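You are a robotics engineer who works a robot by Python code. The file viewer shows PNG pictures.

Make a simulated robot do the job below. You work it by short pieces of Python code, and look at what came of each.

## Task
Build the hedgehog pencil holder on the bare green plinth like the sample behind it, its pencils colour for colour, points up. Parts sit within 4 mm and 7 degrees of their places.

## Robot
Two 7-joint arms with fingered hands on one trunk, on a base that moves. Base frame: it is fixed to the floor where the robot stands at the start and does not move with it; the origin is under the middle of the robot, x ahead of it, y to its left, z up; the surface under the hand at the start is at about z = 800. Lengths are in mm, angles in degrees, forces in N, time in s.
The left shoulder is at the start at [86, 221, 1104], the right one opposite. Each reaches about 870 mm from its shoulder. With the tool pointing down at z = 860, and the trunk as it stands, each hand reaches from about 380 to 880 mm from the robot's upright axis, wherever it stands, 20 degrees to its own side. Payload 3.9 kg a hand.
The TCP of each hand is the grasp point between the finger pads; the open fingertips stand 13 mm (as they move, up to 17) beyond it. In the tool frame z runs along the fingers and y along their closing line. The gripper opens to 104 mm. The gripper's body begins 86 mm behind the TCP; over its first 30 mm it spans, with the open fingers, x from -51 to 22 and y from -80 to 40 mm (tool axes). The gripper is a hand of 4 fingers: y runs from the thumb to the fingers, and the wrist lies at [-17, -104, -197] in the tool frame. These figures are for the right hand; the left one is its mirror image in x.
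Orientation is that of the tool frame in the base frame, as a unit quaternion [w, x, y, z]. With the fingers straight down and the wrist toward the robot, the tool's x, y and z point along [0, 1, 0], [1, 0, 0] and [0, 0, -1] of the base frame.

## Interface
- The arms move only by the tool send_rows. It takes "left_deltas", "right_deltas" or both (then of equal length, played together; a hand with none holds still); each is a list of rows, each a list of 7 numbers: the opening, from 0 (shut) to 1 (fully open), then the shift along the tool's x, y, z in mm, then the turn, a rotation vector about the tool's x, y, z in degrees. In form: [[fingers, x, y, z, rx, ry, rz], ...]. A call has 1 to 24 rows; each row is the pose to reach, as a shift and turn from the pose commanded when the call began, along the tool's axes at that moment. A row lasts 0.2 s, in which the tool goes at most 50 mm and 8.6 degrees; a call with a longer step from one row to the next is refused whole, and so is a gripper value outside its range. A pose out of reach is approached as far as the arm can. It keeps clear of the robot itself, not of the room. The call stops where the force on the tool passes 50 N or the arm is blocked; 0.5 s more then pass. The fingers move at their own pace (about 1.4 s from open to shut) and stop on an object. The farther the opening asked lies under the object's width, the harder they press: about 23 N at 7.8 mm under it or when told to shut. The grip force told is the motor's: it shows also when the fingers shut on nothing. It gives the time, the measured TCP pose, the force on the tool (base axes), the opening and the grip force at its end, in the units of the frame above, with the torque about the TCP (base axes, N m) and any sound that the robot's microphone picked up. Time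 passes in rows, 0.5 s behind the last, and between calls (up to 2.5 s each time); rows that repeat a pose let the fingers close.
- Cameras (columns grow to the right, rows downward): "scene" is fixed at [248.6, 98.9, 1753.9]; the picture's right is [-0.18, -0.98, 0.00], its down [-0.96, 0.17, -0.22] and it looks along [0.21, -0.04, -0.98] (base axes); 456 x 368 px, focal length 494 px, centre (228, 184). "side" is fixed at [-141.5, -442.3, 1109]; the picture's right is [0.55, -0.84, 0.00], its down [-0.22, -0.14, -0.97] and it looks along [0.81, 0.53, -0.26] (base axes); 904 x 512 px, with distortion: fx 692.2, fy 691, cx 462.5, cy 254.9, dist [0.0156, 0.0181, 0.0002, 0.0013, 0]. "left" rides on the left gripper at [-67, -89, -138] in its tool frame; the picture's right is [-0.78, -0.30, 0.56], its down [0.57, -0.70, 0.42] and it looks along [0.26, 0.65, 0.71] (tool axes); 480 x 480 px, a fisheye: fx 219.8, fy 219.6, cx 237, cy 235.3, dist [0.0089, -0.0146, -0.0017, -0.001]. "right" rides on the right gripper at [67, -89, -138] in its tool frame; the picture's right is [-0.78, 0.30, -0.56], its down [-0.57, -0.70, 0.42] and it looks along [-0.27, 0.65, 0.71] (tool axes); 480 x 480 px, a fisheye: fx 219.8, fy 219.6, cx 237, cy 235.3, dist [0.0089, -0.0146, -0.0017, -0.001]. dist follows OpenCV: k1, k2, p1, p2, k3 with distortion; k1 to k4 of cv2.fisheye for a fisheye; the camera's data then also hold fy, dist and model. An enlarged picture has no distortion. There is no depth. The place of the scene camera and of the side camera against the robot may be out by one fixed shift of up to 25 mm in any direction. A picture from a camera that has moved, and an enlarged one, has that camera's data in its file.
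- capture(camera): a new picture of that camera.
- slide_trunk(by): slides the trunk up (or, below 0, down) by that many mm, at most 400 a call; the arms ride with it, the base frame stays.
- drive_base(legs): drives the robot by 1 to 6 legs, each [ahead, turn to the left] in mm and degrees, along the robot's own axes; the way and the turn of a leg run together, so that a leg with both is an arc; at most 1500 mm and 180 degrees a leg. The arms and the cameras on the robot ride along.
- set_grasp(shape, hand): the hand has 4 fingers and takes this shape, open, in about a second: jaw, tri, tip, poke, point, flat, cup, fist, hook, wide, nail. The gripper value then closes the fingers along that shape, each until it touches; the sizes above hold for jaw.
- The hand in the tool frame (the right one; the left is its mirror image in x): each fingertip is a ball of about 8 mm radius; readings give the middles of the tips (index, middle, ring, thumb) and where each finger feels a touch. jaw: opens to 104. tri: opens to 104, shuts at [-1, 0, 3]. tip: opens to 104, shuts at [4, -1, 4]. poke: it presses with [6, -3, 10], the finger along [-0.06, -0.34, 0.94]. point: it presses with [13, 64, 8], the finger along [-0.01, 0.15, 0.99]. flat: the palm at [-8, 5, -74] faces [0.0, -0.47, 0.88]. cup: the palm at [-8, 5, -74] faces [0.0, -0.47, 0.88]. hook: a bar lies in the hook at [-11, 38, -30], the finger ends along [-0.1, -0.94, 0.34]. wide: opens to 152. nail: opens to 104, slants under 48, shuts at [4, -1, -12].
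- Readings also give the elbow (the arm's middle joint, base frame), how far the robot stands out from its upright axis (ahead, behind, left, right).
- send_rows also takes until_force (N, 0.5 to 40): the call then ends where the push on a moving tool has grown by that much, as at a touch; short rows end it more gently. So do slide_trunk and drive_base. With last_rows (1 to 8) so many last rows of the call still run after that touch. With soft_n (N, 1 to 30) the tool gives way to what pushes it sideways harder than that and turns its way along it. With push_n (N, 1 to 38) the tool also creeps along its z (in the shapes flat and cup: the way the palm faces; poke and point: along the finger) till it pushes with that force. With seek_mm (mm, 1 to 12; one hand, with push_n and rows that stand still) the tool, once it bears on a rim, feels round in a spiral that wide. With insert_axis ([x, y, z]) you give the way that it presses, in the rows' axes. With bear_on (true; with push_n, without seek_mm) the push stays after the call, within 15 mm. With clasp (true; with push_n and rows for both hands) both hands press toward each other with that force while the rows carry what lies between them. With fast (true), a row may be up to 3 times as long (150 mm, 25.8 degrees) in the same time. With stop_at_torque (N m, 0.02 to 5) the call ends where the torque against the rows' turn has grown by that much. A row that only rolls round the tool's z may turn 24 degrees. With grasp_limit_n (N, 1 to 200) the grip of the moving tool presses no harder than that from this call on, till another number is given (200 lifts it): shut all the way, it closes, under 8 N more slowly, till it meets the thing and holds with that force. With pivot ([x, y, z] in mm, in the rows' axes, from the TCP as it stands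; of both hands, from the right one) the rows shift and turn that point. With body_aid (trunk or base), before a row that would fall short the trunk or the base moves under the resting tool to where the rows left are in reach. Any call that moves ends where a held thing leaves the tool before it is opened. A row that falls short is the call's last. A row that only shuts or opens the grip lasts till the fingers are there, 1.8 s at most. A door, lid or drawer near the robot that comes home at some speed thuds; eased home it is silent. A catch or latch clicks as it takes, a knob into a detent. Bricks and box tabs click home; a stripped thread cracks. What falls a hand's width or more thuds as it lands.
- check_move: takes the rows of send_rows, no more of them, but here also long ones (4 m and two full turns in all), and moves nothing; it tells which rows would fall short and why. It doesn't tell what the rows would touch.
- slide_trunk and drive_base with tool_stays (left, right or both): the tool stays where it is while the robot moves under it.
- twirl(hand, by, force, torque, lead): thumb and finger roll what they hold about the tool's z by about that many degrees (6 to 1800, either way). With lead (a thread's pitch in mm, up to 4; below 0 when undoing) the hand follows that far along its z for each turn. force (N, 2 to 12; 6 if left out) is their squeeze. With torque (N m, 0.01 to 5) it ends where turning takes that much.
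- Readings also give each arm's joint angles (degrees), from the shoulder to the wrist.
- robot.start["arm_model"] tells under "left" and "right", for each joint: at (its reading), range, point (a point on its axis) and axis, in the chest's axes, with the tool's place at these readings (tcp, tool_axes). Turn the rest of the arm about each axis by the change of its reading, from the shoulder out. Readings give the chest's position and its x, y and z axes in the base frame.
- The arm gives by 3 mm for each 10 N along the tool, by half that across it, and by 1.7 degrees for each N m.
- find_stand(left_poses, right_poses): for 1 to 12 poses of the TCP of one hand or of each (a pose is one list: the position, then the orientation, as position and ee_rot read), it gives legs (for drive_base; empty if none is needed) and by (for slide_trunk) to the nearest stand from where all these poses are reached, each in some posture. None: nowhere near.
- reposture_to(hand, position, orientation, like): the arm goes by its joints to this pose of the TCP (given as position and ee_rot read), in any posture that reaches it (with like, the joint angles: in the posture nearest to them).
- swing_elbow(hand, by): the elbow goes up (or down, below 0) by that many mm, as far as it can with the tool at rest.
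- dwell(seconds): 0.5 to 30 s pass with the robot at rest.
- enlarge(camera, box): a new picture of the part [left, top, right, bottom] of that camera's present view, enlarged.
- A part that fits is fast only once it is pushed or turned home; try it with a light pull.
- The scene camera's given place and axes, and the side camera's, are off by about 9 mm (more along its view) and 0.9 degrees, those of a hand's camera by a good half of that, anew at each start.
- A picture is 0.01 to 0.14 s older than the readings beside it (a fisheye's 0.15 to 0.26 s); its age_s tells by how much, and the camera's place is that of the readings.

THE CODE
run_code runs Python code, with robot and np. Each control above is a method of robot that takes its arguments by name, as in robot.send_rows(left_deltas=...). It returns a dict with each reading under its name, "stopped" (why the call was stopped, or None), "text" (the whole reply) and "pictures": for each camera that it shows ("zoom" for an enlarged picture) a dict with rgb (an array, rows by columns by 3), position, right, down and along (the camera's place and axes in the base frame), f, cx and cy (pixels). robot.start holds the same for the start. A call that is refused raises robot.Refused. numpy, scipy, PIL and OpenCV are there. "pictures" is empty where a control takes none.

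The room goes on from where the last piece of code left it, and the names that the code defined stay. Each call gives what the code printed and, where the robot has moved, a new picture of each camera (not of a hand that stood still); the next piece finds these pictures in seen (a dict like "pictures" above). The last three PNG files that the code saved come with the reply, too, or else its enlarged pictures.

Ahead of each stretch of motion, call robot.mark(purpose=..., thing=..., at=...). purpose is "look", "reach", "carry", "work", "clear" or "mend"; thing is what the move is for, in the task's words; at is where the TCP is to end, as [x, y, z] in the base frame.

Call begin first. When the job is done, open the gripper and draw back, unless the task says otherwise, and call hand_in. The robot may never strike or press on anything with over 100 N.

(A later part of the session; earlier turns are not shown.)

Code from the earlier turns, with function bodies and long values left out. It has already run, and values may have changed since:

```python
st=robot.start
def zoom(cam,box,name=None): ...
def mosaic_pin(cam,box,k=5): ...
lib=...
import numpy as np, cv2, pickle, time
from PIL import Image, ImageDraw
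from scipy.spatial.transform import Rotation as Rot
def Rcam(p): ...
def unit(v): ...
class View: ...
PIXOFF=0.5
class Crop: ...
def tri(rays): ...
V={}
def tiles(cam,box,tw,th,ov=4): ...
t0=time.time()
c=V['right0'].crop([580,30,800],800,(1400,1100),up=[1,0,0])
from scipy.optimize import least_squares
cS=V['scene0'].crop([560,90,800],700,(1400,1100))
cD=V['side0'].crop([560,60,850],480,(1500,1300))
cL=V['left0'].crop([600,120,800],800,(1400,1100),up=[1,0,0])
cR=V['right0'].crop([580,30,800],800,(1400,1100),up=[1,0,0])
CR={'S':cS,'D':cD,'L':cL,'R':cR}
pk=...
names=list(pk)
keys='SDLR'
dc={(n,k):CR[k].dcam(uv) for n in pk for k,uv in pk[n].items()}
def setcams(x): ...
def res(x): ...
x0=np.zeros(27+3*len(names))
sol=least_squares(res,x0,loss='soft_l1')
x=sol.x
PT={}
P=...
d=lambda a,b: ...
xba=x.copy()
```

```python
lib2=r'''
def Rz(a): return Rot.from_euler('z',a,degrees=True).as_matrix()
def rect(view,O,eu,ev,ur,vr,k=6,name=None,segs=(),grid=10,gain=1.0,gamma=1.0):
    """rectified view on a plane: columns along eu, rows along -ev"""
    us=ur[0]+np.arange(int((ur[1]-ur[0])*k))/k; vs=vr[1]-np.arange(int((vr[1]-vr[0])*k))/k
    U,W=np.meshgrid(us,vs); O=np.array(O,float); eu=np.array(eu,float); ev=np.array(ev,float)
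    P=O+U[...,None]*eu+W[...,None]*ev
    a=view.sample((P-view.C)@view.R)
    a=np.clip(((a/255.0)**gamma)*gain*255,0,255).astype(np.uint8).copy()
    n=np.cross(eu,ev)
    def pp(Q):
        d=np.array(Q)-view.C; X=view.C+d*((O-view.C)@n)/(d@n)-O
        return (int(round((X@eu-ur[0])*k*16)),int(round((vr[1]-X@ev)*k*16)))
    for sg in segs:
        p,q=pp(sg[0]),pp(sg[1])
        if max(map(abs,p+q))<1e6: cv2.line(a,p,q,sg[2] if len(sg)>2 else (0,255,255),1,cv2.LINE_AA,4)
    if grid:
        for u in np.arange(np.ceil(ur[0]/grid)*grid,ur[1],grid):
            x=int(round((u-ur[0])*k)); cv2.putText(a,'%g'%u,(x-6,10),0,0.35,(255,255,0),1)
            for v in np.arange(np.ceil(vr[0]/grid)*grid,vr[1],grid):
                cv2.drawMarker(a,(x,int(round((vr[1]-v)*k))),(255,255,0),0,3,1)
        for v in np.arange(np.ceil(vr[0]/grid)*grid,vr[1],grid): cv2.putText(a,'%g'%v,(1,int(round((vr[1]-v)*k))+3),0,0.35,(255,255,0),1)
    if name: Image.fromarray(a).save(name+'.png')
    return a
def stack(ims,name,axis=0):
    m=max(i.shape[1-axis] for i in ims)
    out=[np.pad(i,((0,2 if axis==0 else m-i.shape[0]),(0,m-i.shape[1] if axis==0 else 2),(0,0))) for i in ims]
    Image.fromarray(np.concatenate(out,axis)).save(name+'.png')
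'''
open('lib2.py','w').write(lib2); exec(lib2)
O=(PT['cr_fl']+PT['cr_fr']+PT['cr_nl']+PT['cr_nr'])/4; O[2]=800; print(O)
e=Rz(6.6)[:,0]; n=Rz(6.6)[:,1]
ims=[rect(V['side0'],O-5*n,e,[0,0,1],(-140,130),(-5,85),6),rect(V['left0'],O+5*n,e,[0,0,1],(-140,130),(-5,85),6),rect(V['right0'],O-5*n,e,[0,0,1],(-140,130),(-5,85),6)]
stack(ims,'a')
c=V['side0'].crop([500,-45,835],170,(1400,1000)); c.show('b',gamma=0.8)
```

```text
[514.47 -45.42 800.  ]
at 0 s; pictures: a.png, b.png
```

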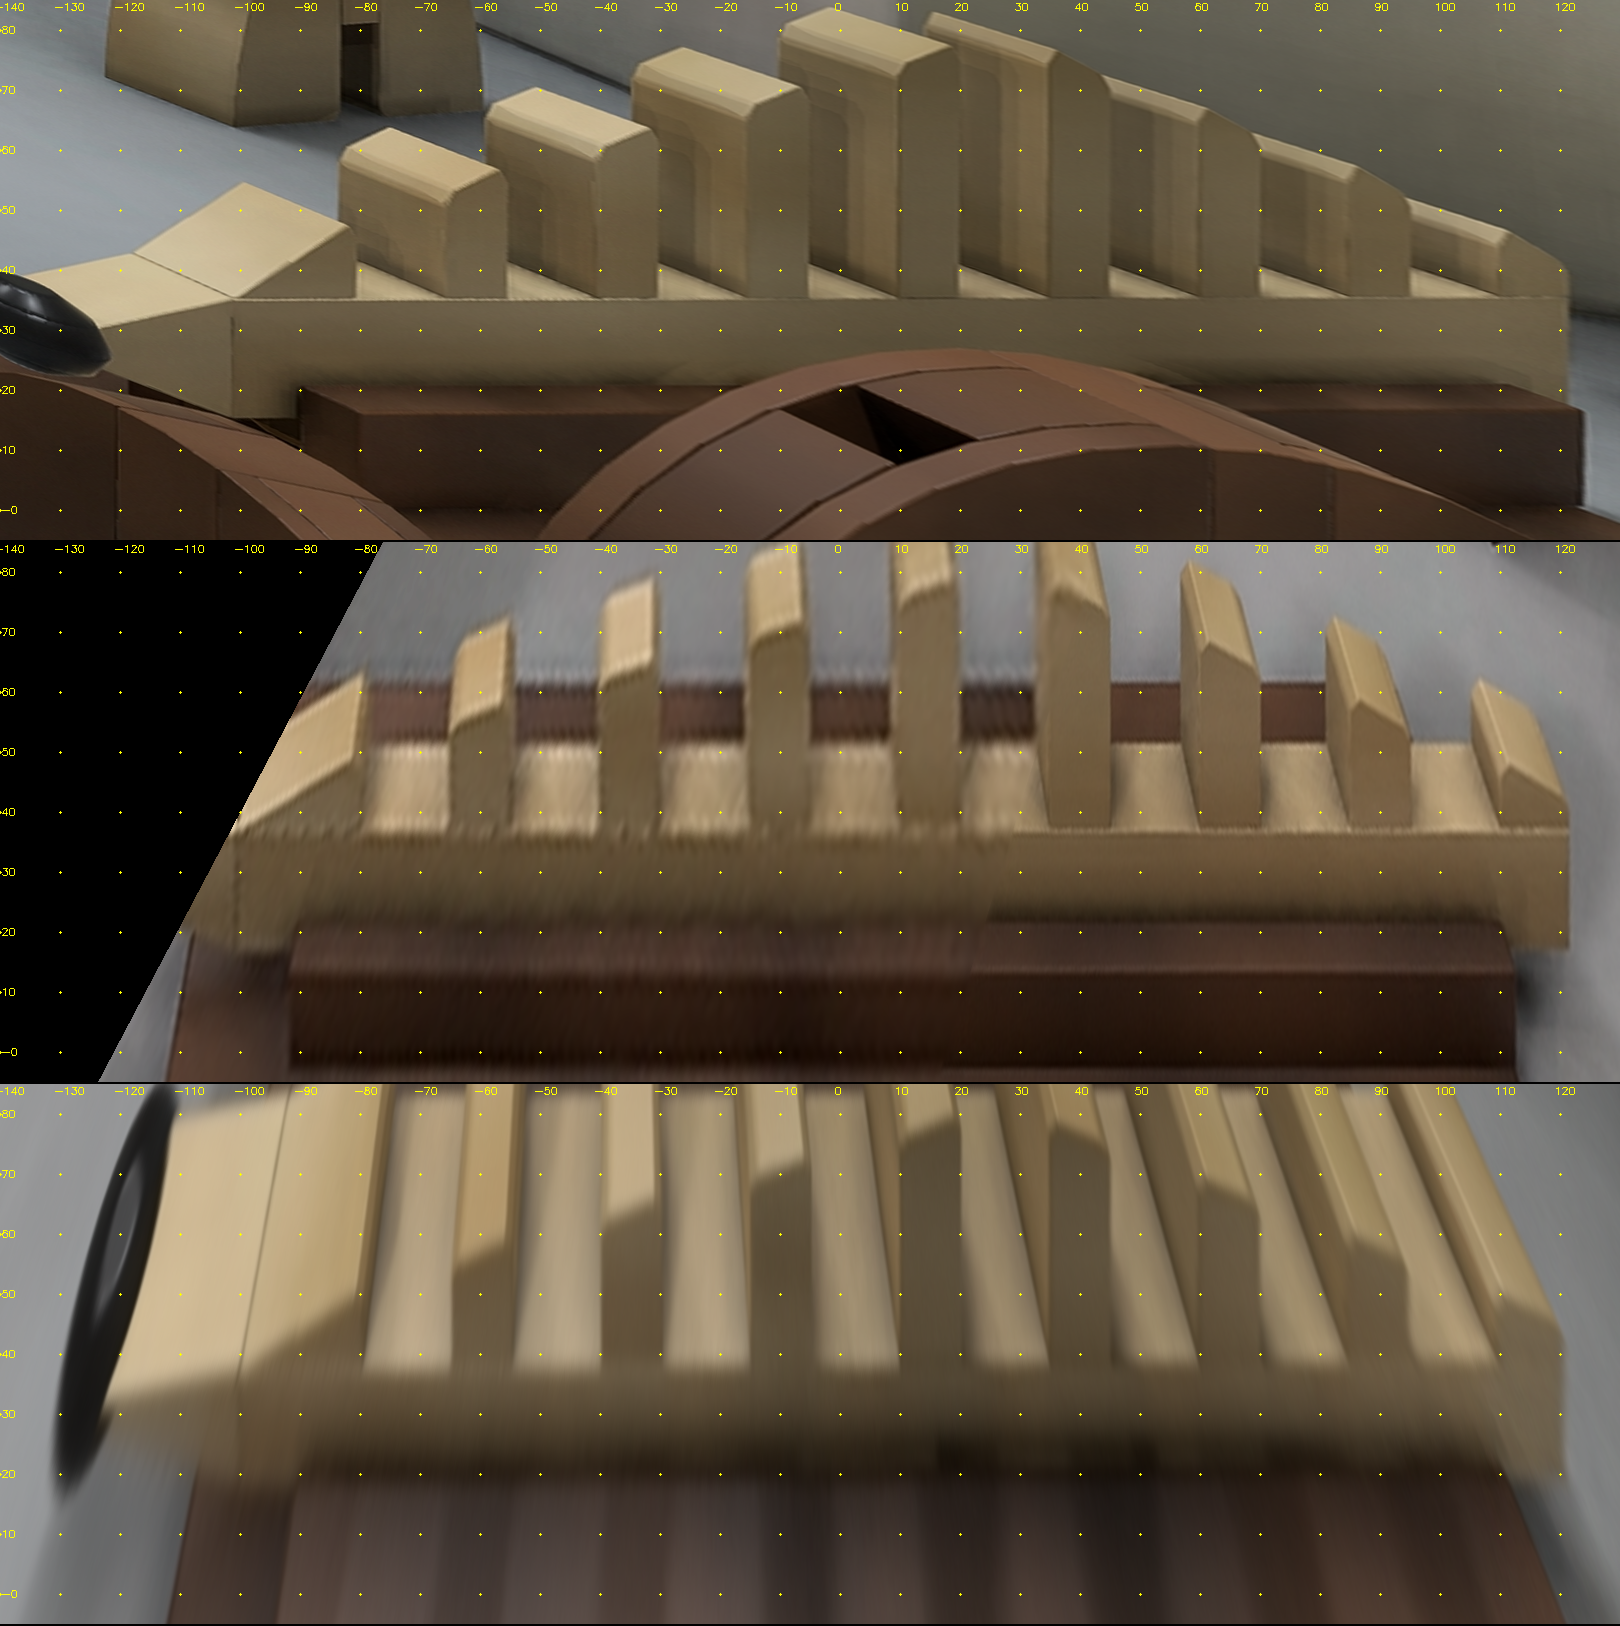

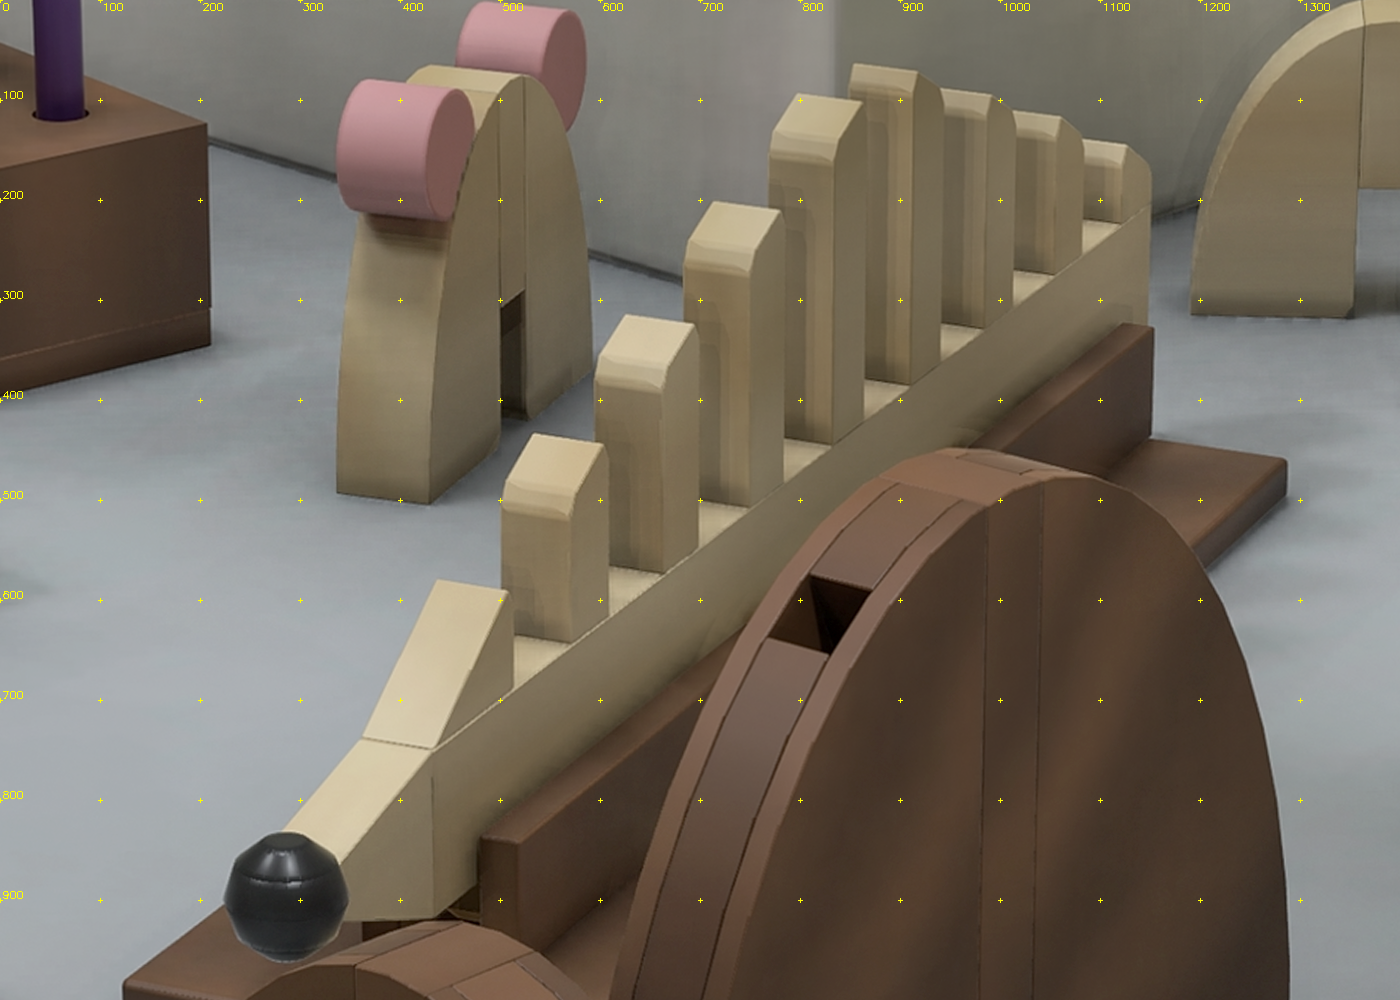

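```python
ZT=800.8
def two(c,a,b,z=ZT):
    A=c.onz(a,z);B=c.onz(b,z); print(A,B,'mid',(A+B)/2,'len %.1f yaw %.1f'%(np.linalg.norm(A-B),np.degrees(np.arctan2(*(B-A)[[1,0]])))); return A,B
print('tail');tl=two(cR,(779,353),(865,296))
print('face');two(cR,(892,387),(922,387));fc=two(cL,(1013,469),(1014,410))
print('ears');two(cS,(795,546),(823,543));er=two(cL,(822,616),(799,509))
print('LA');la=two(cR,(1022,354),(1243,327))
print('LB');two(cS,(1217,591),(1243,594));lb=two(cL,(1159,663),(1143,516))
print('BB');two(cS,(1154,964),(1182,968));two(cR,(1029,759),(1062,763)); bb=two(cD,(990,1194),(1228,1067))
print('C');bc=two(cS,(774,943),(938,982)); two(cD,(374,995),(548,1091));two(cD,(548,1091),(591,1077))
print('D');bd=two(cS,(1095,1035),(1269,1079))
ims=[]
for (A,B),v in [(tl,'side0'),(fc,'left0'),(er,'side0'),(la,'right0')]:
    ims.append(rect(V[v],(A+B)/2,unit(B-A),[0,0,1],(-60,60),(-10,90),4,gamma=0.7))
r1=np.concatenate(ims,1); ims=[]
for (A,B),v in [(lb,'left0'),(bb,'side0'),(bc,'side0'),(bd,'side0')]:
    ims.append(rect(V[v],(A+B)/2,unit(B-A),[0,0,1],(-60,60),(-10,90),4,gamma=0.7))
stack([r1,np.concatenate(ims,1)],'a')
Op=(PT['pl_fl']+PT['pl_nr'])/2; print(Op); e=Rz(77.45)[:,0]; n=Rz(77.45)[:,1]
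stack([rect(V[v],Op,-e,-n,(-140,140),(-70,70),5) for v in ['scene0','left0']],'b')
```

```text
tail
[692.52 -15.53 800.8 ] [718.43 -66.65 800.8 ] mid [705.47 -41.09 800.8 ] len 57.3 yaw -63.1
face
[660.55 -78.42 800.8 ] [657.94 -94.07 800.8 ] mid [659.24 -86.25 800.8 ] len 15.9 yaw -99.5
[659.79 -79.81 800.8 ] [700.98 -85.57 800.8 ] mid [680.38 -82.69 800.8 ] len 41.6 yaw -7.9
ears
[561.19  50.07 800.8 ] [562.86  36.03 800.8 ] mid [562.02  43.05 800.8 ] len 14.1 yaw -83.2
[561.31  49.59 800.8 ] [625.15  60.46 800.8 ] mid [593.23  55.03 800.8 ] len 64.8 yaw 9.7
LA
[ 667.96 -144.67  800.8 ] [ 664.09 -240.62  800.8 ] mid [ 666.02 -192.65  800.8 ] len 96.0 yaw -92.3
LB
[ 538.96 -159.78  800.8 ] [ 537.48 -172.63  800.8 ] mid [ 538.22 -166.2   800.8 ] len 12.9 yaw -96.6
[ 539.5  -160.02  800.8 ] [ 633.38 -165.84  800.8 ] mid [ 586.44 -162.93  800.8 ] len 94.1 yaw -3.5
BB
[ 355.73 -115.79  800.8 ] [ 353.94 -128.81  800.8 ] mid [ 354.84 -122.3   800.8 ] len 13.1 yaw -97.8
[ 465.12 -129.76  800.8 ] [ 463.61 -143.55  800.8 ] mid [ 464.36 -136.66  800.8 ] len 13.9 yaw -96.3
[ 364.28 -132.83  800.8 ] [ 460.28 -145.39  800.8 ] mid [ 412.28 -139.11  800.8 ] len 96.8 yaw -7.5
C
[364.7  62.3 800.8] [347.02 -14.14 800.8 ] mid [355.86  24.08 800.8 ] len 78.5 yaw -103.0
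[363.15  60.74 800.8 ] [345.3 -15.4 800.8] mid [354.22  22.67 800.8 ] len 78.2 yaw -103.2
[345.3 -15.4 800.8] [358.08 -18.84 800.8 ] mid [351.69 -17.12 800.8 ] len 13.2 yaw -15.0
D
[323.16 -86.16 800.8 ] [ 303.69 -165.33  800.8 ] mid [ 313.43 -125.74  800.8 ] len 81.5 yaw -103.8
[471.47 207.32 815.91]
at 0 s; pictures: a.png, b.png
```

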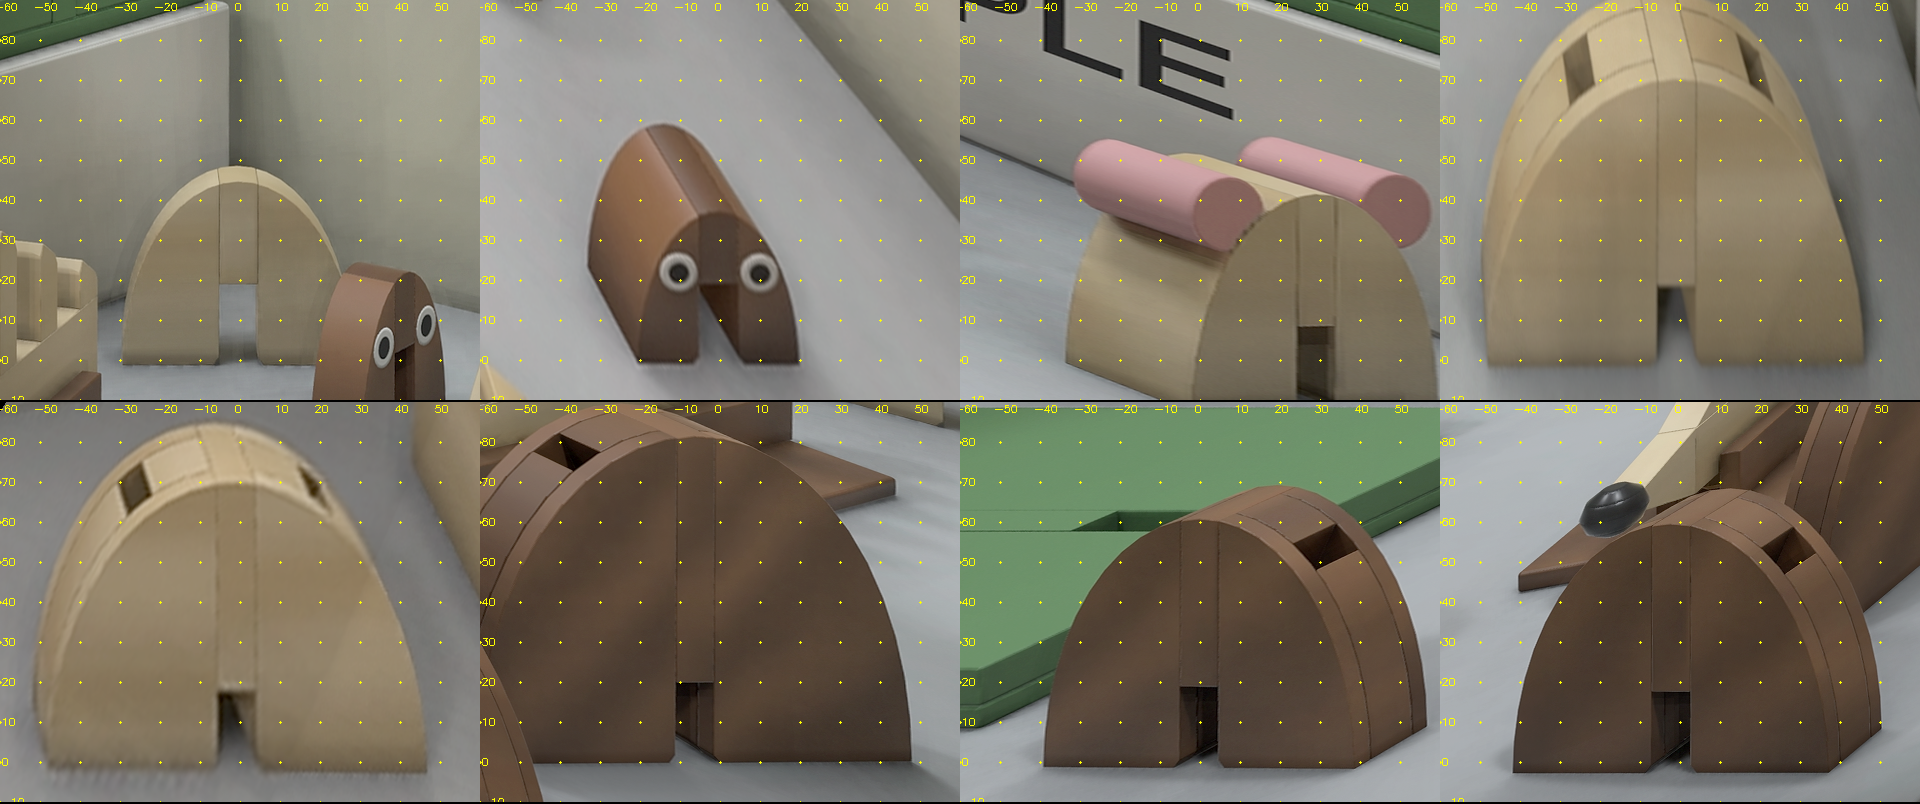

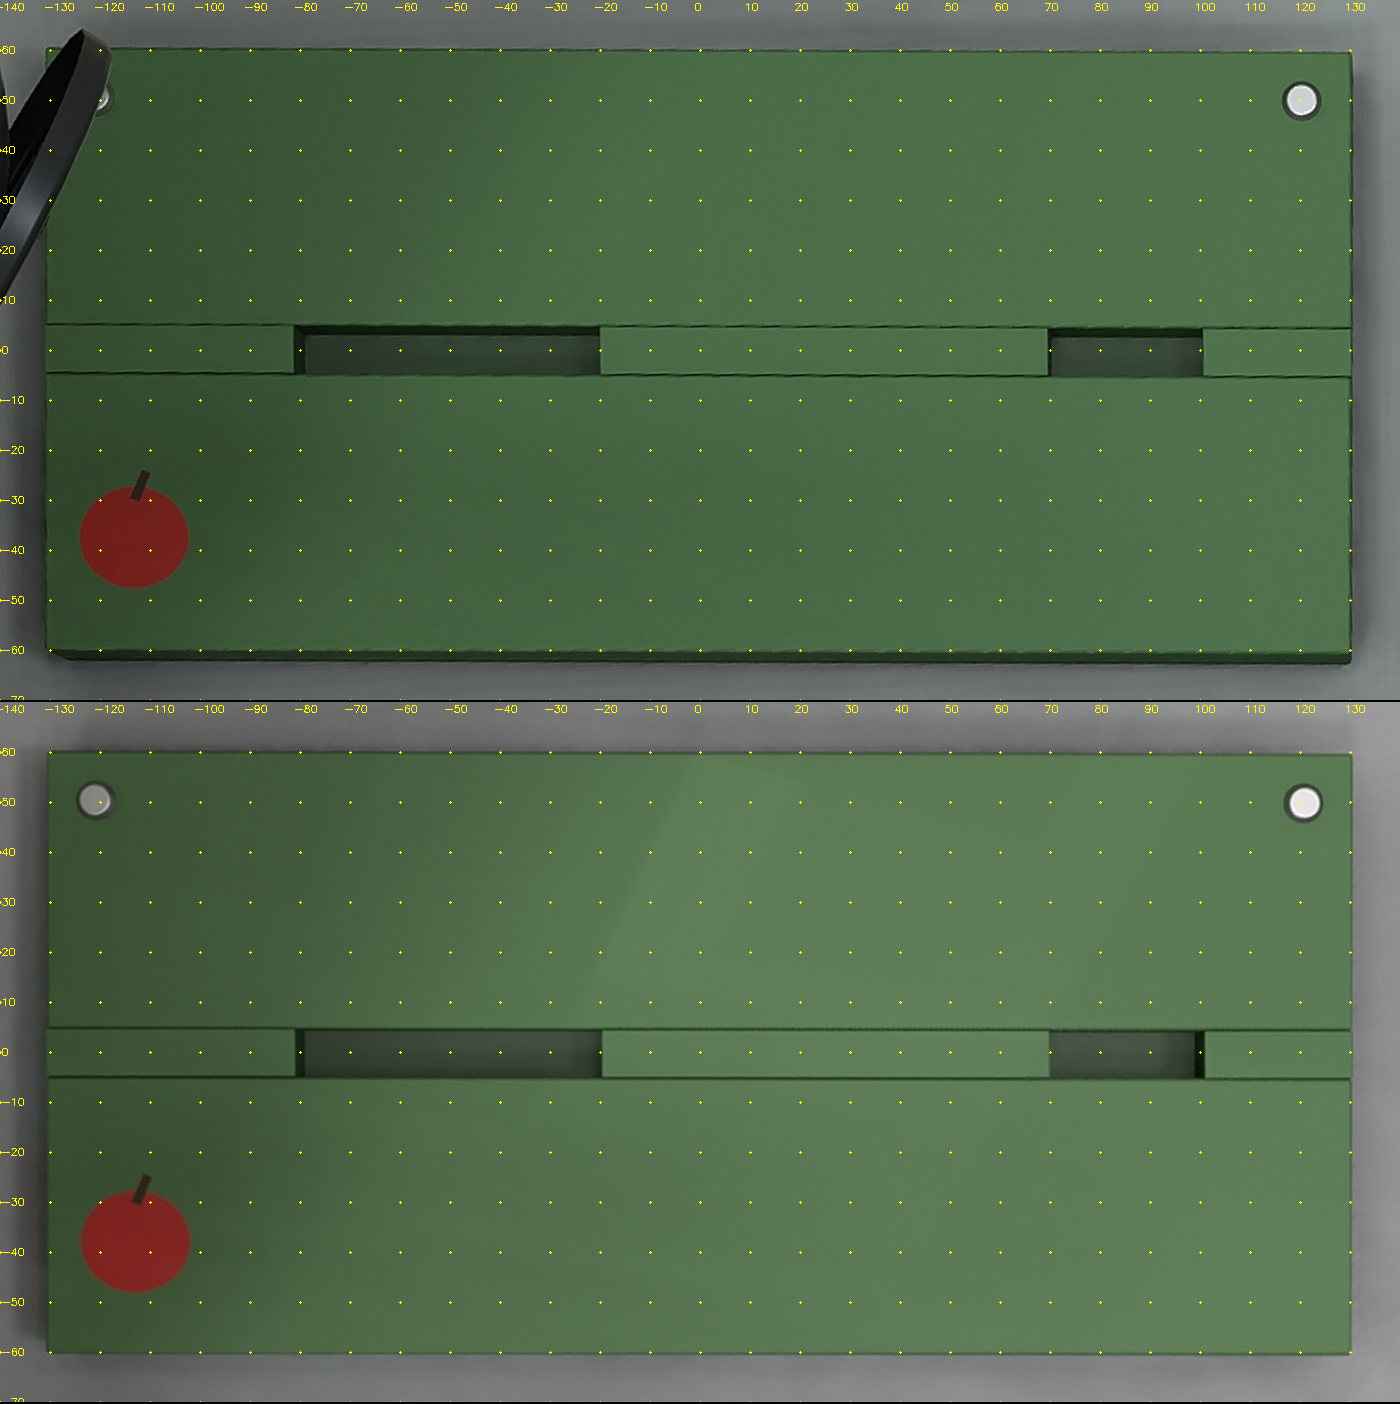

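```python
lib3=r'''
from scipy.ndimage import gaussian_filter1d
class Geo:
    def __init__(s): s.E=[]; s.T=[]; s.r=[]
    def edge(s,a,b,r=0.): s.E.append((a,b)); s.r.append(r)
    def quad(s,a,b,c,d): s.T+= [(a,b,c),(a,c,d)]
    def prism(s,poly,ax,lo,hi,skip=(),cross=None,edges=True):
        """convex polygon extruded along axis ax"""
        def P(p,w):
            if ax==0: return (w,p[0],p[1])
            if ax==1: return (p[0],w,p[1])
            return (p[0],p[1],w)
        n=len(poly)
        for i in range(n):
            a,b=poly[i],poly[(i+1)%n]
            s.quad(P(a,lo),P(b,lo),P(b,hi),P(a,hi))
            if edges and i not in skip:
                s.edge(P(a,lo),P(b,lo)); s.edge(P(a,hi),P(b,hi))
            if edges and (cross is None or i in cross): s.edge(P(a,lo),P(a,hi))
        for i in range(1,n-1):
            for w in (lo,hi): s.T.append((P(poly[0],w),P(poly[i],w),P(poly[i+1],w)))
    def box(s,x0,x1,y0,y1,z0,z1,edges=True,bottom=True):
        if bottom or not edges: s.prism([(x0,y0),(x1,y0),(x1,y1),(x0,y1)],2,z0,z1,edges=edges)
        else:
            s.box(x0,x1,y0,y1,z0,z1,edges=False); q=[(x0,y0),(x1,y0),(x1,y1),(x0,y1)]
            for i in range(4):
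                s.edge(q[i]+(z1,),q[(i+1)%4]+(z1,)); s.edge(q[i]+(z0,),q[i]+(z1,))
    def loop(s,pts):
        for i in range(len(pts)): s.edge(pts[i],pts[(i+1)%len(pts)])
def g_plinth(P,holes=True):
    g=Geo(); L,W,H=P['pl.L']/2,P['pl.W']/2,P['pl.H']
    g.box(-L,L,-W,W,-H,0,bottom=False)
    if holes:
        w=P['pl.mw']/2
        for a,b in((P['pl.a0'],P['pl.a1']),(P['pl.b0'],P['pl.b1'])): g.loop([(a,-w,0),(b,-w,0),(b,w,0),(a,w,0)])
    return g
def g_splinth(P):
    g=g_plinth(P,False); g.box(-133,133,-63,63,-85,-P['pl.H'],edges=False); return g
def g_block(P):
    g=Geo(); L,W,H=P['bl.L']/2,P['bl.W']/2,P['bl.H']; g.box(-L,L,-W,W,0,H); return g
def g_cradle(P):
    g=Geo(); L,W,H=P['cr.L']/2,P['cr.W']/2,P['cr.H']; g.box(-L,L,-W,W,0,H,bottom=False)
    for sg in(-1,1): g.box(-91,110,sg*5.2,sg*10.2,H,21,edges=False)
    return g
TOOTH=[(38.5,42),(45,48.5),(51.5,55),(58,61.5),(61,56.5),(52,47.5),(42.5,38),(31,25.5)]
def g_spine(P,tenon=False):
    g=Geo(); t=P['sp.t']/2; hb=P['sp.hb']; p=P['sp.p']; w=P['sp.w']/2; u0=P['sp.u0']; u1=P['sp.u1']
    g.box(u0,u1,-t,t,0,hb,edges=False)
    for y in(-t,t):
        g.edge((u0,y,0),(u1,y,0)); g.edge((u1,y,0),(u1,y,hb+3))
        g.edge((u0,y,0),(u0-20,y,8)); g.edge((u0,y,hb),(u0-20,y,hb-4.5))
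    g.prism([(u0,0),(u0,hb),(u0-24,hb-5.5),(u0-24,9.5)],1,-t,t,edges=False)
    c0=-3.5*p
    g.prism([(u0,hb),(c0-w,hb),(c0-w,hb+10),(c0-w-1.2,hb+12)],1,-t,t,skip=(0,2),cross=(3,))
    for i in range(8):
        c=c0+i*p; a=c+w; b=c+p-w if i<7 else u1; h0,h1=P['sp.h%da'%i],P['sp.h%db'%i]
        g.prism([(a,hb),(b,hb),(b,h1-1.5),(b-1.2,h1),(a+1.2,h0),(a,h0-1.5)],1,-t,t,skip=(0,2,4),cross=())
        for y in(-t,t): g.edge((c-w,y,hb),(c+w,y,hb))
    if tenon:
        for k in 'ab':
            a,b=P['sp.t%s0'%k],P['sp.t%s1'%k]; d=P['sp.td']
            g.prism([(a,0),(a,-d),(b,-d),(b,0)],1,-t,t,skip=(3,),cross=(1,2))
    return g
def g_slice(kind):
    def f(P):
        g=Geo(); a,h=P[kind+'.a'],P[kind+'.h']; t=P['sl.t']/2; w=P['sl.w']/2; hs=P['sl.hs']; N=10
        th=np.linspace(0,np.arccos(w/a),N+1); arc=[(a*np.cos(q),h*np.sin(q)) for q in th]
        for sg in(-1,1):
            poly=[(sg*y,z) for y,z in arc]+[(sg*w,0)]
            g.prism(poly,0,-t,t,skip=(N,),cross=(0,))
            for x in(-t,t): g.edge((x,sg*w,2),(x,sg*w,hs))
        g.box(-t,t,-w,w,hs,arc[-1][1],edges=False)
        for x in(-t,t):
            g.edge((x,-w,hs),(x,w,hs)); g.edge((x,-w,arc[-1][1]+.2),(x,w,arc[-1][1]+.2))
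        if kind=='ears':
            for sg in(-1,1): g.prism([(sg*P['ear.y']+P['ear.r']*np.cos(q),P['ear.z']+P['ear.r']*np.sin(q)) for q in np.arange(12)*np.pi/6],0,-t,t,cross=())
        if kind+'.y0' in P:
            hw=P['ho.w']/2; hx=P['ho.x']/2
            for sg in(-1,1):
                A,B=[hole_rim(P,kind,o) for o in(-hw,hw)]
                g.loop([(-hx,sg*A[0],A[1]),(hx,sg*A[0],A[1]),(hx,sg*B[0],B[1]),(-hx,sg*B[0],B[1])])
        return g
    return f
def hole_rim(P,kind,o):
    a,h=P[kind+'.a'],P[kind+'.h']; an=np.radians(P['ho.an']); d=np.array([np.sin(an),np.cos(an)]); n=np.array([np.cos(an),-np.sin(an)])
    p=np.array([P[kind+'.y0'],h*0.8])+o*n; s_=np.array([1/a,1/h]); A=(d*s_)@(d*s_); B=(p*s_)@(d*s_); C=(p*s_)@(p*s_)-1
    return p+d*(-B+np.sqrt(B*B-A*C))/A
def g_pencil(P):
    g=Geo(); r=P['pe.r']; L=P['pe.L']; c=P['pe.c']
    g.edge((0,0,0),(0,0,L-c),r); g.edge((0,0,0),(0,0,L-c),-r)
    g.prism([(0.85*r*np.cos(q),0.85*r*np.sin(q)) for q in np.arange(6)*np.pi/3],2,0,L-c*0.6,edges=False)
    return g
class Track(dict):
    def __init__(s,d): super().__init__(d); s.used=set()
    def __getitem__(s,k): s.used.add(k); return dict.__getitem__(s,k)
PK=['x','y','z','yaw','rx','ry']
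def pose(P,n):
    z=P[n+'.z']+(P['ZT'] if INST[n].get('table') else 0)
    rx,ry=np.radians(P[n+'.rx']),np.radians(P[n+'.ry']); yw=np.radians(P[n+'.yaw'])
    cx,sx,cy,sy,cz,sz=np.cos(rx),np.sin(rx),np.cos(ry),np.sin(ry),np.cos(yw),np.sin(yw)
    R=np.array([[cz,-sz,0],[sz,cz,0],[0,0,1]])@np.array([[1,0,0],[0,cx,-sx],[0,sx,cx]])@np.array([[cy,0,sy],[0,1,0],[-sy,0,cy]])
    return R,np.array([P[n+'.x'],P[n+'.y'],z])
def q2R(q): return Rot.from_quat([q[1],q[2],q[3],q[0]]).as_matrix()
def viewcorr(P,vn):
    return Rot.from_rotvec(np.radians([P[vn+'.e%d'%i] for i in range(3)])).as_matrix(),np.array([P[vn+'.e%d'%i] for i in range(3,6)])
def toolpose(P,vn,hand):
    v=V[vn]; R,t=v.tool[hand]
    if v.cam==hand:
        dR,dt=viewcorr(P,vn); return dR@R,t+dt
    return R,t
def wpose(P,n,vn=None):
    R,t=pose(P,n); par=INST[n].get('parent')
    if par in('left','right'): R0,t0=toolpose(P,vn,par); return R0@R,R0@t+t0
    if par: R0,t0=wpose(P,par,vn); return R0@R,R0@t+t0
    return R,t
def campose(P,vn):
    v=V[vn]; c=v.cam; x=np.array([P['%s.c%d'%(c,i)] for i in range(6)])
    R=v.R0@Rot.from_rotvec(np.radians(x[:3])).as_matrix(); C=v.C0+v.R0@x[3:]
    if c in('left','right'):
        dR,dt=viewcorr(P,vn); t=v.tool[c][1]; return dR@R,dR@(C-t)+t+dt
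    return R,C+np.array([P['sh.%d'%i] for i in range(3)])
def sync():
    for vn in V: V[vn].R,V[vn].C=campose(P,vn)
def add(k,v,sig,mu=None): P[k]=float(v); PR[k]=(float(v if mu is None else mu),sig)
def inst(n,geo,vals,sig=(20,20,0,10,0,0),**kw):
    INST[n]=dict(geo=geo,**kw)
    for k,v,s in zip(PK,list(vals)+[0]*(6-len(vals)),sig): add(n+'.'+k,v,s)
def wgeo(P,n,vn=None,tris=False):
    g=INST[n]['geo'](P); R,t=wpose(P,n,vn)
    if tris: return np.array(g.E,float).reshape(-1,2,3)@R.T+t,np.array(g.r),np.array(g.T,float).reshape(-1,3,3)@R.T+t
    return np.array(g.E,float)@R.T+t,np.array(g.r)
def visible(C,Q,T,eps=0.6):
    D=Q-C; L=np.linalg.norm(D,axis=1); D=D/L[:,None]
    e1=T[:,1]-T[:,0]; e2=T[:,2]-T[:,0]; s=C-T[:,0]; q=np.cross(s,e1); N=np.cross(e2,e1); m=np.cross(e2,s); tn=(e2*q).sum(1)
    out=np.ones(len(Q),bool)
    for i in range(0,len(Q),1000):
        d=D[i:i+1000]; det=d@N.T; det[np.abs(det)<1e-12]=1e-12
        u=(d@m.T)/det; v=(d@q.T)/det; t=tn/det
        out[i:i+1000]=~((u>1e-4)&(v>1e-4)&(u+v<1-1e-6)&(t>0)&(t<L[i:i+1000,None]-eps)).any(1)
    return out
def samples(vn,names=None,step=2.5):
    v=V[vn]; G={n:wgeo(P,n,vn,True) for n in v.objs}; T=np.concatenate([g[2] for g in G.values()]); out={}
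    for n in (names or v.objs):
        if n not in G or INST[n].get('nofit'): continue
        E,r,_=G[n]; idx=[]; ss=[]
        for i,(a,b) in enumerate(E):
            L=np.linalg.norm(b-a); k=max(1,int(L/(step*(1 if L<70 else 1.6))))
            if L<1.5: continue
            idx+=[i]*k; ss+=list((np.arange(k)+.5)/k)
        idx=np.array(idx); ss=np.array(ss); Q=E[idx,0]+ss[:,None]*(E[idx,1]-E[idx,0]); t=E[idx,1]-E[idx,0]; t/=np.linalg.norm(t,axis=1)[:,None]
        d=Q-v.C; d/=np.linalg.norm(d,axis=1)[:,None]; nn=np.cross(d,t); sn=np.linalg.norm(nn,axis=1); nn/=sn[:,None]
        Q=Q+nn*r[idx,None]
        m=visible(v.C,Q,T,0.8)&(sn>0.25)
        out[n]=(idx[m],Q[m],nn[m],np.cross(nn,d)[m])
    return out
def measure(vn,srch,names=None,thr=4,step=2.5):
    v=V[vn]; res={}
    for n,(idx,Q,nn,tt) in samples(vn,names,step).items():
        if len(idx)==0: continue
        dist=np.linalg.norm(Q-v.C,axis=1); px=dist/{'scene':2960,'side':4100}.get(v.cam,1400)
        h=px*0.6; K=int(np.ceil(srch/h.min()))+8; off=np.arange(-K,K+1)
        acc=0; ok=np.ones(len(Q),bool)
        for w in(-0.8,-0.4,0,0.4,0.8):
            X=Q[:,None]+nn[:,None]*(off[None,:,None]*h[:,None,None])+tt[:,None]*w
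            im=v.sample((X-v.C)@v.R).astype(float); ok&=(im.sum(2)>0).all(1); acc=acc+im/5
        gr=gaussian_filter1d(np.sqrt(acc+6)*20,1.6,axis=1,order=1); g=np.sqrt((gr**2).mean(2))
        o=off[None]*h[:,None]; pk=np.zeros_like(g,bool); pk[:,1:-1]=(g[:,1:-1]>=g[:,:-2])&(g[:,1:-1]>g[:,2:])
        sc=g*pk*np.exp(-0.5*(o/(srch*0.7))**2)*(np.abs(o)<=srch); j=np.clip(sc.argmax(1),1,2*K-1); i=np.arange(len(j))
        a,b,c=g[i,j-1],g[i,j],g[i,j+1]; dj=np.clip(0.5*(a-c)/np.minimum(a-2*b+c,-1e-9),-1,1)
        ok&=(sc[i,j]>0)&(b>thr*0.25)
        X=Q+nn*((off[j]+dj)*h)[:,None]
        if getattr(v,'mask',None) is not None: ok&=v.mask(X,n)
        D=(X-v.C)@v.R; D/=np.linalg.norm(D,axis=1)[:,None]
        wt=np.clip(b/3,0.3,1)/np.maximum(px*0.8,0.15)
        if ok.sum(): res[n]=(idx[ok],D[ok],wt[ok],X[ok])
    if names is None: OBS[vn]=res
    else: OBS.setdefault(vn,{}).update(res)
def gres(P,vn,n,cache):
    if ('c',vn) not in cache: cache['c',vn]=campose(P,vn)
    R,C=cache['c',vn]
    if ('g',n) not in cache:
        g=INST[n]['geo'](P); cache['g',n]=(np.array(g.E,float),np.array(g.r))
    E,r=cache['g',n]; Ro,to=wpose(P,n,vn); idx,D,wt,_=OBS[vn][n]
    d=D@(R.T@Ro); c=(C-to)@Ro; A=E[idx,0]; nn=np.cross(d,E[idx,1]-A); nn/=np.linalg.norm(nn,axis=1)[:,None]
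    return ((A-c)*nn).sum(1)+r[idx]
def solve(free=None,views=None,names=None,iters=4,sc=1.0,verbose=True,dw=0.35):
    groups=[(vn,n) for vn in (views or OBS) for n in OBS.get(vn,{}) if names is None or n in names]; deps={}
    for g in groups:
        T=Track(P); gres(T,*g,{})
        for k in T.used:
            if PR[k][1]>0 and (free is None or free(k)): deps.setdefault(k,[]).append(g)
    ks=sorted(deps); pos={}; N=0
    for g in groups: m=len(OBS[g[0]][g[1]][0]); pos[g]=slice(N,N+m); N+=m
    W=np.concatenate([OBS[a][b][2] for a,b in groups]); mu=np.array([PR[k][0] for k in ks]); sg=np.array([PR[k][1] for k in ks])
    for it in range(iters):
        if it<2 or it%3==0:
            c={}; r=np.concatenate([gres(P,*g,c) for g in groups]); J=np.zeros((N,len(ks)),np.float32)
            for j,k in enumerate(ks):
                P[k]+=1e-3; c={}
                for g in deps[k]: J[pos[g],j]=(gres(P,*g,c)-r[pos[g]])/1e-3
                P[k]-=1e-3
            J=J.astype(float)
        else:
            c={}; r=np.concatenate([gres(P,*g,c) for g in groups])
        x=np.array([P[k] for k in ks]); dx=np.zeros(len(ks))
        for _ in range(4):
            e=(r+J@dx)*W; w=(W*dw)**2/(1+(e/sc)**2)
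            H=J.T@(J*w[:,None])+np.diag(1/sg**2); dx=-np.linalg.solve(H,J.T@(w*r)+(x-mu)/sg**2)
        for k,d in zip(ks,dx): P[k]+=float(d)
    SD.update(zip(ks,np.sqrt(np.diag(np.linalg.inv(H))))); sync()
    c={}; r=np.concatenate([gres(P,*g,c) for g in groups])
    if verbose: print('n',N,'par',len(ks),'median |r|',{vn:round(float(np.median(np.abs(np.concatenate([r[pos[g]] for g in groups if g[0]==vn])))),3) for vn in dict.fromkeys(g[0] for g in groups)})
def overlay(vn,center,span,name=None,size=(1200,900),names=None,up=None,gamma=0.8,obs=False,pts=(),grid=0):
    v=V[vn]; c=v.crop(center,span,size,up); a=np.clip((c.img/255.)**gamma*255,0,255).astype(np.uint8).copy()
    for n,(idx,Q,nn,tt) in samples(vn,names,max(span/size[0]*5,0.7)).items():
        for p in c.proj(Q):
            if 0<=p[0]<size[0] and 0<=p[1]<size[1]: cv2.circle(a,(int(p[0]*16),int(p[1]*16)),8,(0,255,255),-1,cv2.LINE_AA,4)
    if obs:
        for n,o in OBS.get(vn,{}).items():
            for p in c.proj(v.C+o[1]@v.R.T*100):
                if 0<=p[0]<size[0] and 0<=p[1]<size[1]: cv2.circle(a,(int(p[0]*16),int(p[1]*16)),8,(255,0,0),-1,cv2.LINE_AA,4)
    c.img0=c.img; c.img=a; c.show(name or 'tmp',pts=pts,grid=grid) if name else None
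    return c
def pp(*pre):
    for q in pre: print(q,' '.join('%s=%.2f(%.2f)'%(k[len(q):].lstrip('.'),P[k],SD.get(k,0)) for k in P if (k==q or k.startswith(q+'.')) and (PR[k][1]>0 or P[k]!=0)))
def regview(vn,state,objs):
    v=V[vn]; v.objs=list(objs); v.tool={h:(q2R(state[h+'_ee_rot']),np.array(state[h+'_position'],float)) for h in('left','right')}; v.state={k:x for k,x in state.items() if k!='pictures'}
    if v.cam in('left','right'):
        for i in range(6): add(vn+'.e%d'%i,0,0.08 if i<3 else 0.3)
    v.R,v.C=campose(P,vn)
'''
open('lib3.py','w').write(lib3); exec(lib3)
P={};PR={};INST={};OBS={};SD={}
for i,c in enumerate(['scene','side','left','right']):
    s=1 if i<2 else 0.55
    for j in range(6): add('%s.c%d'%(c,j),xba[6*i+j],[.55,.55,.55,4,4,7][j]*s,0)
for j in range(3): add('sh.%d'%j,xba[24+j],12,0)
add('ZT',800.3,5)
for k,v,s in [('pl.L',260.6,2),('pl.W',120.2,2),('pl.H',15.5,2),('pl.mw',9.7,1),('pl.a0',-80.8,2),('pl.a1',-19.7,2),('pl.b0',69.8,2),('pl.b1',100.8,2),
 ('bl.L',164.3,3),('bl.W',55.6,3),('bl.H',34,3),('cr.L',220.4,2),('cr.W',60.2,2),('cr.H',4,2),
 ('sp.t',9,1),('sp.hb',20,1),('sp.p',25.05,.3),('sp.w',14.8,1),('sp.u0',-116.3,2),('sp.u1',106,2),
 ('sl.t',14,1),('sl.w',9.7,1),('sl.hs',20,1),('ear.y',21,3),('ear.z',46,3),('ear.r',8,2),('ho.w',8.6,1),('ho.x',8.6,1),('ho.an',20,0),('pe.r',3.6,.5),('pe.L',90,0),('pe.c',14,0)]: add(k,v,s)
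for i,(a,b) in enumerate(TOOTH): add('sp.h%da'%i,a,2); add('sp.h%db'%i,b,2)
for k,a,h in [('face',20,38),('ears',30,51),('mid',39,61.5),('light',47,72),('big',54,82),('tail',29,46)]: add(k+'.a',a,3); add(k+'.h',h,3)
for k,y in [('mid',21),('light',21),('big',21)]: add(k+'.y0',y,4)
inst('plinth',g_plinth,[471.55,207.55,815.9,-102.6],sig=(9,9,9,3,0,0))
inst('splinth',g_splinth,[751,144.7,886,-102.4],sig=(9,9,9,3,0,0))
inst('block',g_block,[605.4,187.7,0,-109.6],table=True)
inst('cradle',g_cradle,[514.5,-45.4,0,6.6],table=True)
inst('spine',g_spine,[514.5+14.9,-45.4+1.7,15.8,6.6],sig=(9,9,3,3,1,0.5),table=True)
def sl(n,kind,AB,side,du=0):
    A,B=AB; e=unit(B-A); nn=np.array([-e[1],e[0],0])*side; c=(A+B)/2+nn*7+e*du
    inst(n,g_slice(kind),[c[0],c[1],0,np.degrees(np.arctan2(nn[1],nn[0]))],table=True,kind=kind)
sl('s_tail','tail',tl,1,-.5); sl('s_face','face',fc,-1,-.5); sl('s_ears','ears',er,-1,-2.5); sl('s_LA','light',la,1,-1); sl('s_LB','light',lb,-1,-.7); sl('s_BB','big',bb,1,-6); sl('s_C','mid',bc,1,-.3); sl('s_D','mid',bd,1,-2)
for n in ['s_tail','s_face','s_ears','s_LA','s_LB','s_BB','s_C','s_D']: pp(n)
objs0=list(INST)
for vn in V: regview(vn,st,objs0)
overlay('scene0',[520,40,800],600,'a',(1400,1200)); overlay('side0',[520,0,830],420,'b',(1500,1100)); overlay('right0',[540,-60,800],500,'c',(1200,1200),up=[1,0,0]);
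```

```text
s_tail x=711.49(0.00) y=-37.48(0.00) yaw=26.88(0.00)
s_face x=678.92(0.00) y=-89.55(0.00) yaw=-97.95(0.00)
s_ears x=591.94(0.00) y=47.70(0.00) yaw=-80.33(0.00)
s_LA x=673.06(0.00) y=-191.93(0.00) yaw=-2.31(0.00)
s_LB x=585.31(0.00) y=-169.87(0.00) yaw=-93.55(0.00)
s_BB x=407.24(0.00) y=-131.39(0.00) yaw=82.54(0.00)
s_C x=362.75(0.00) y=22.79(0.00) yaw=-13.03(0.00)
s_D x=320.70(0.00) y=-125.47(0.00) yaw=-13.82(0.00)
at 0 s; pictures: a.png, b.png, c.png
```

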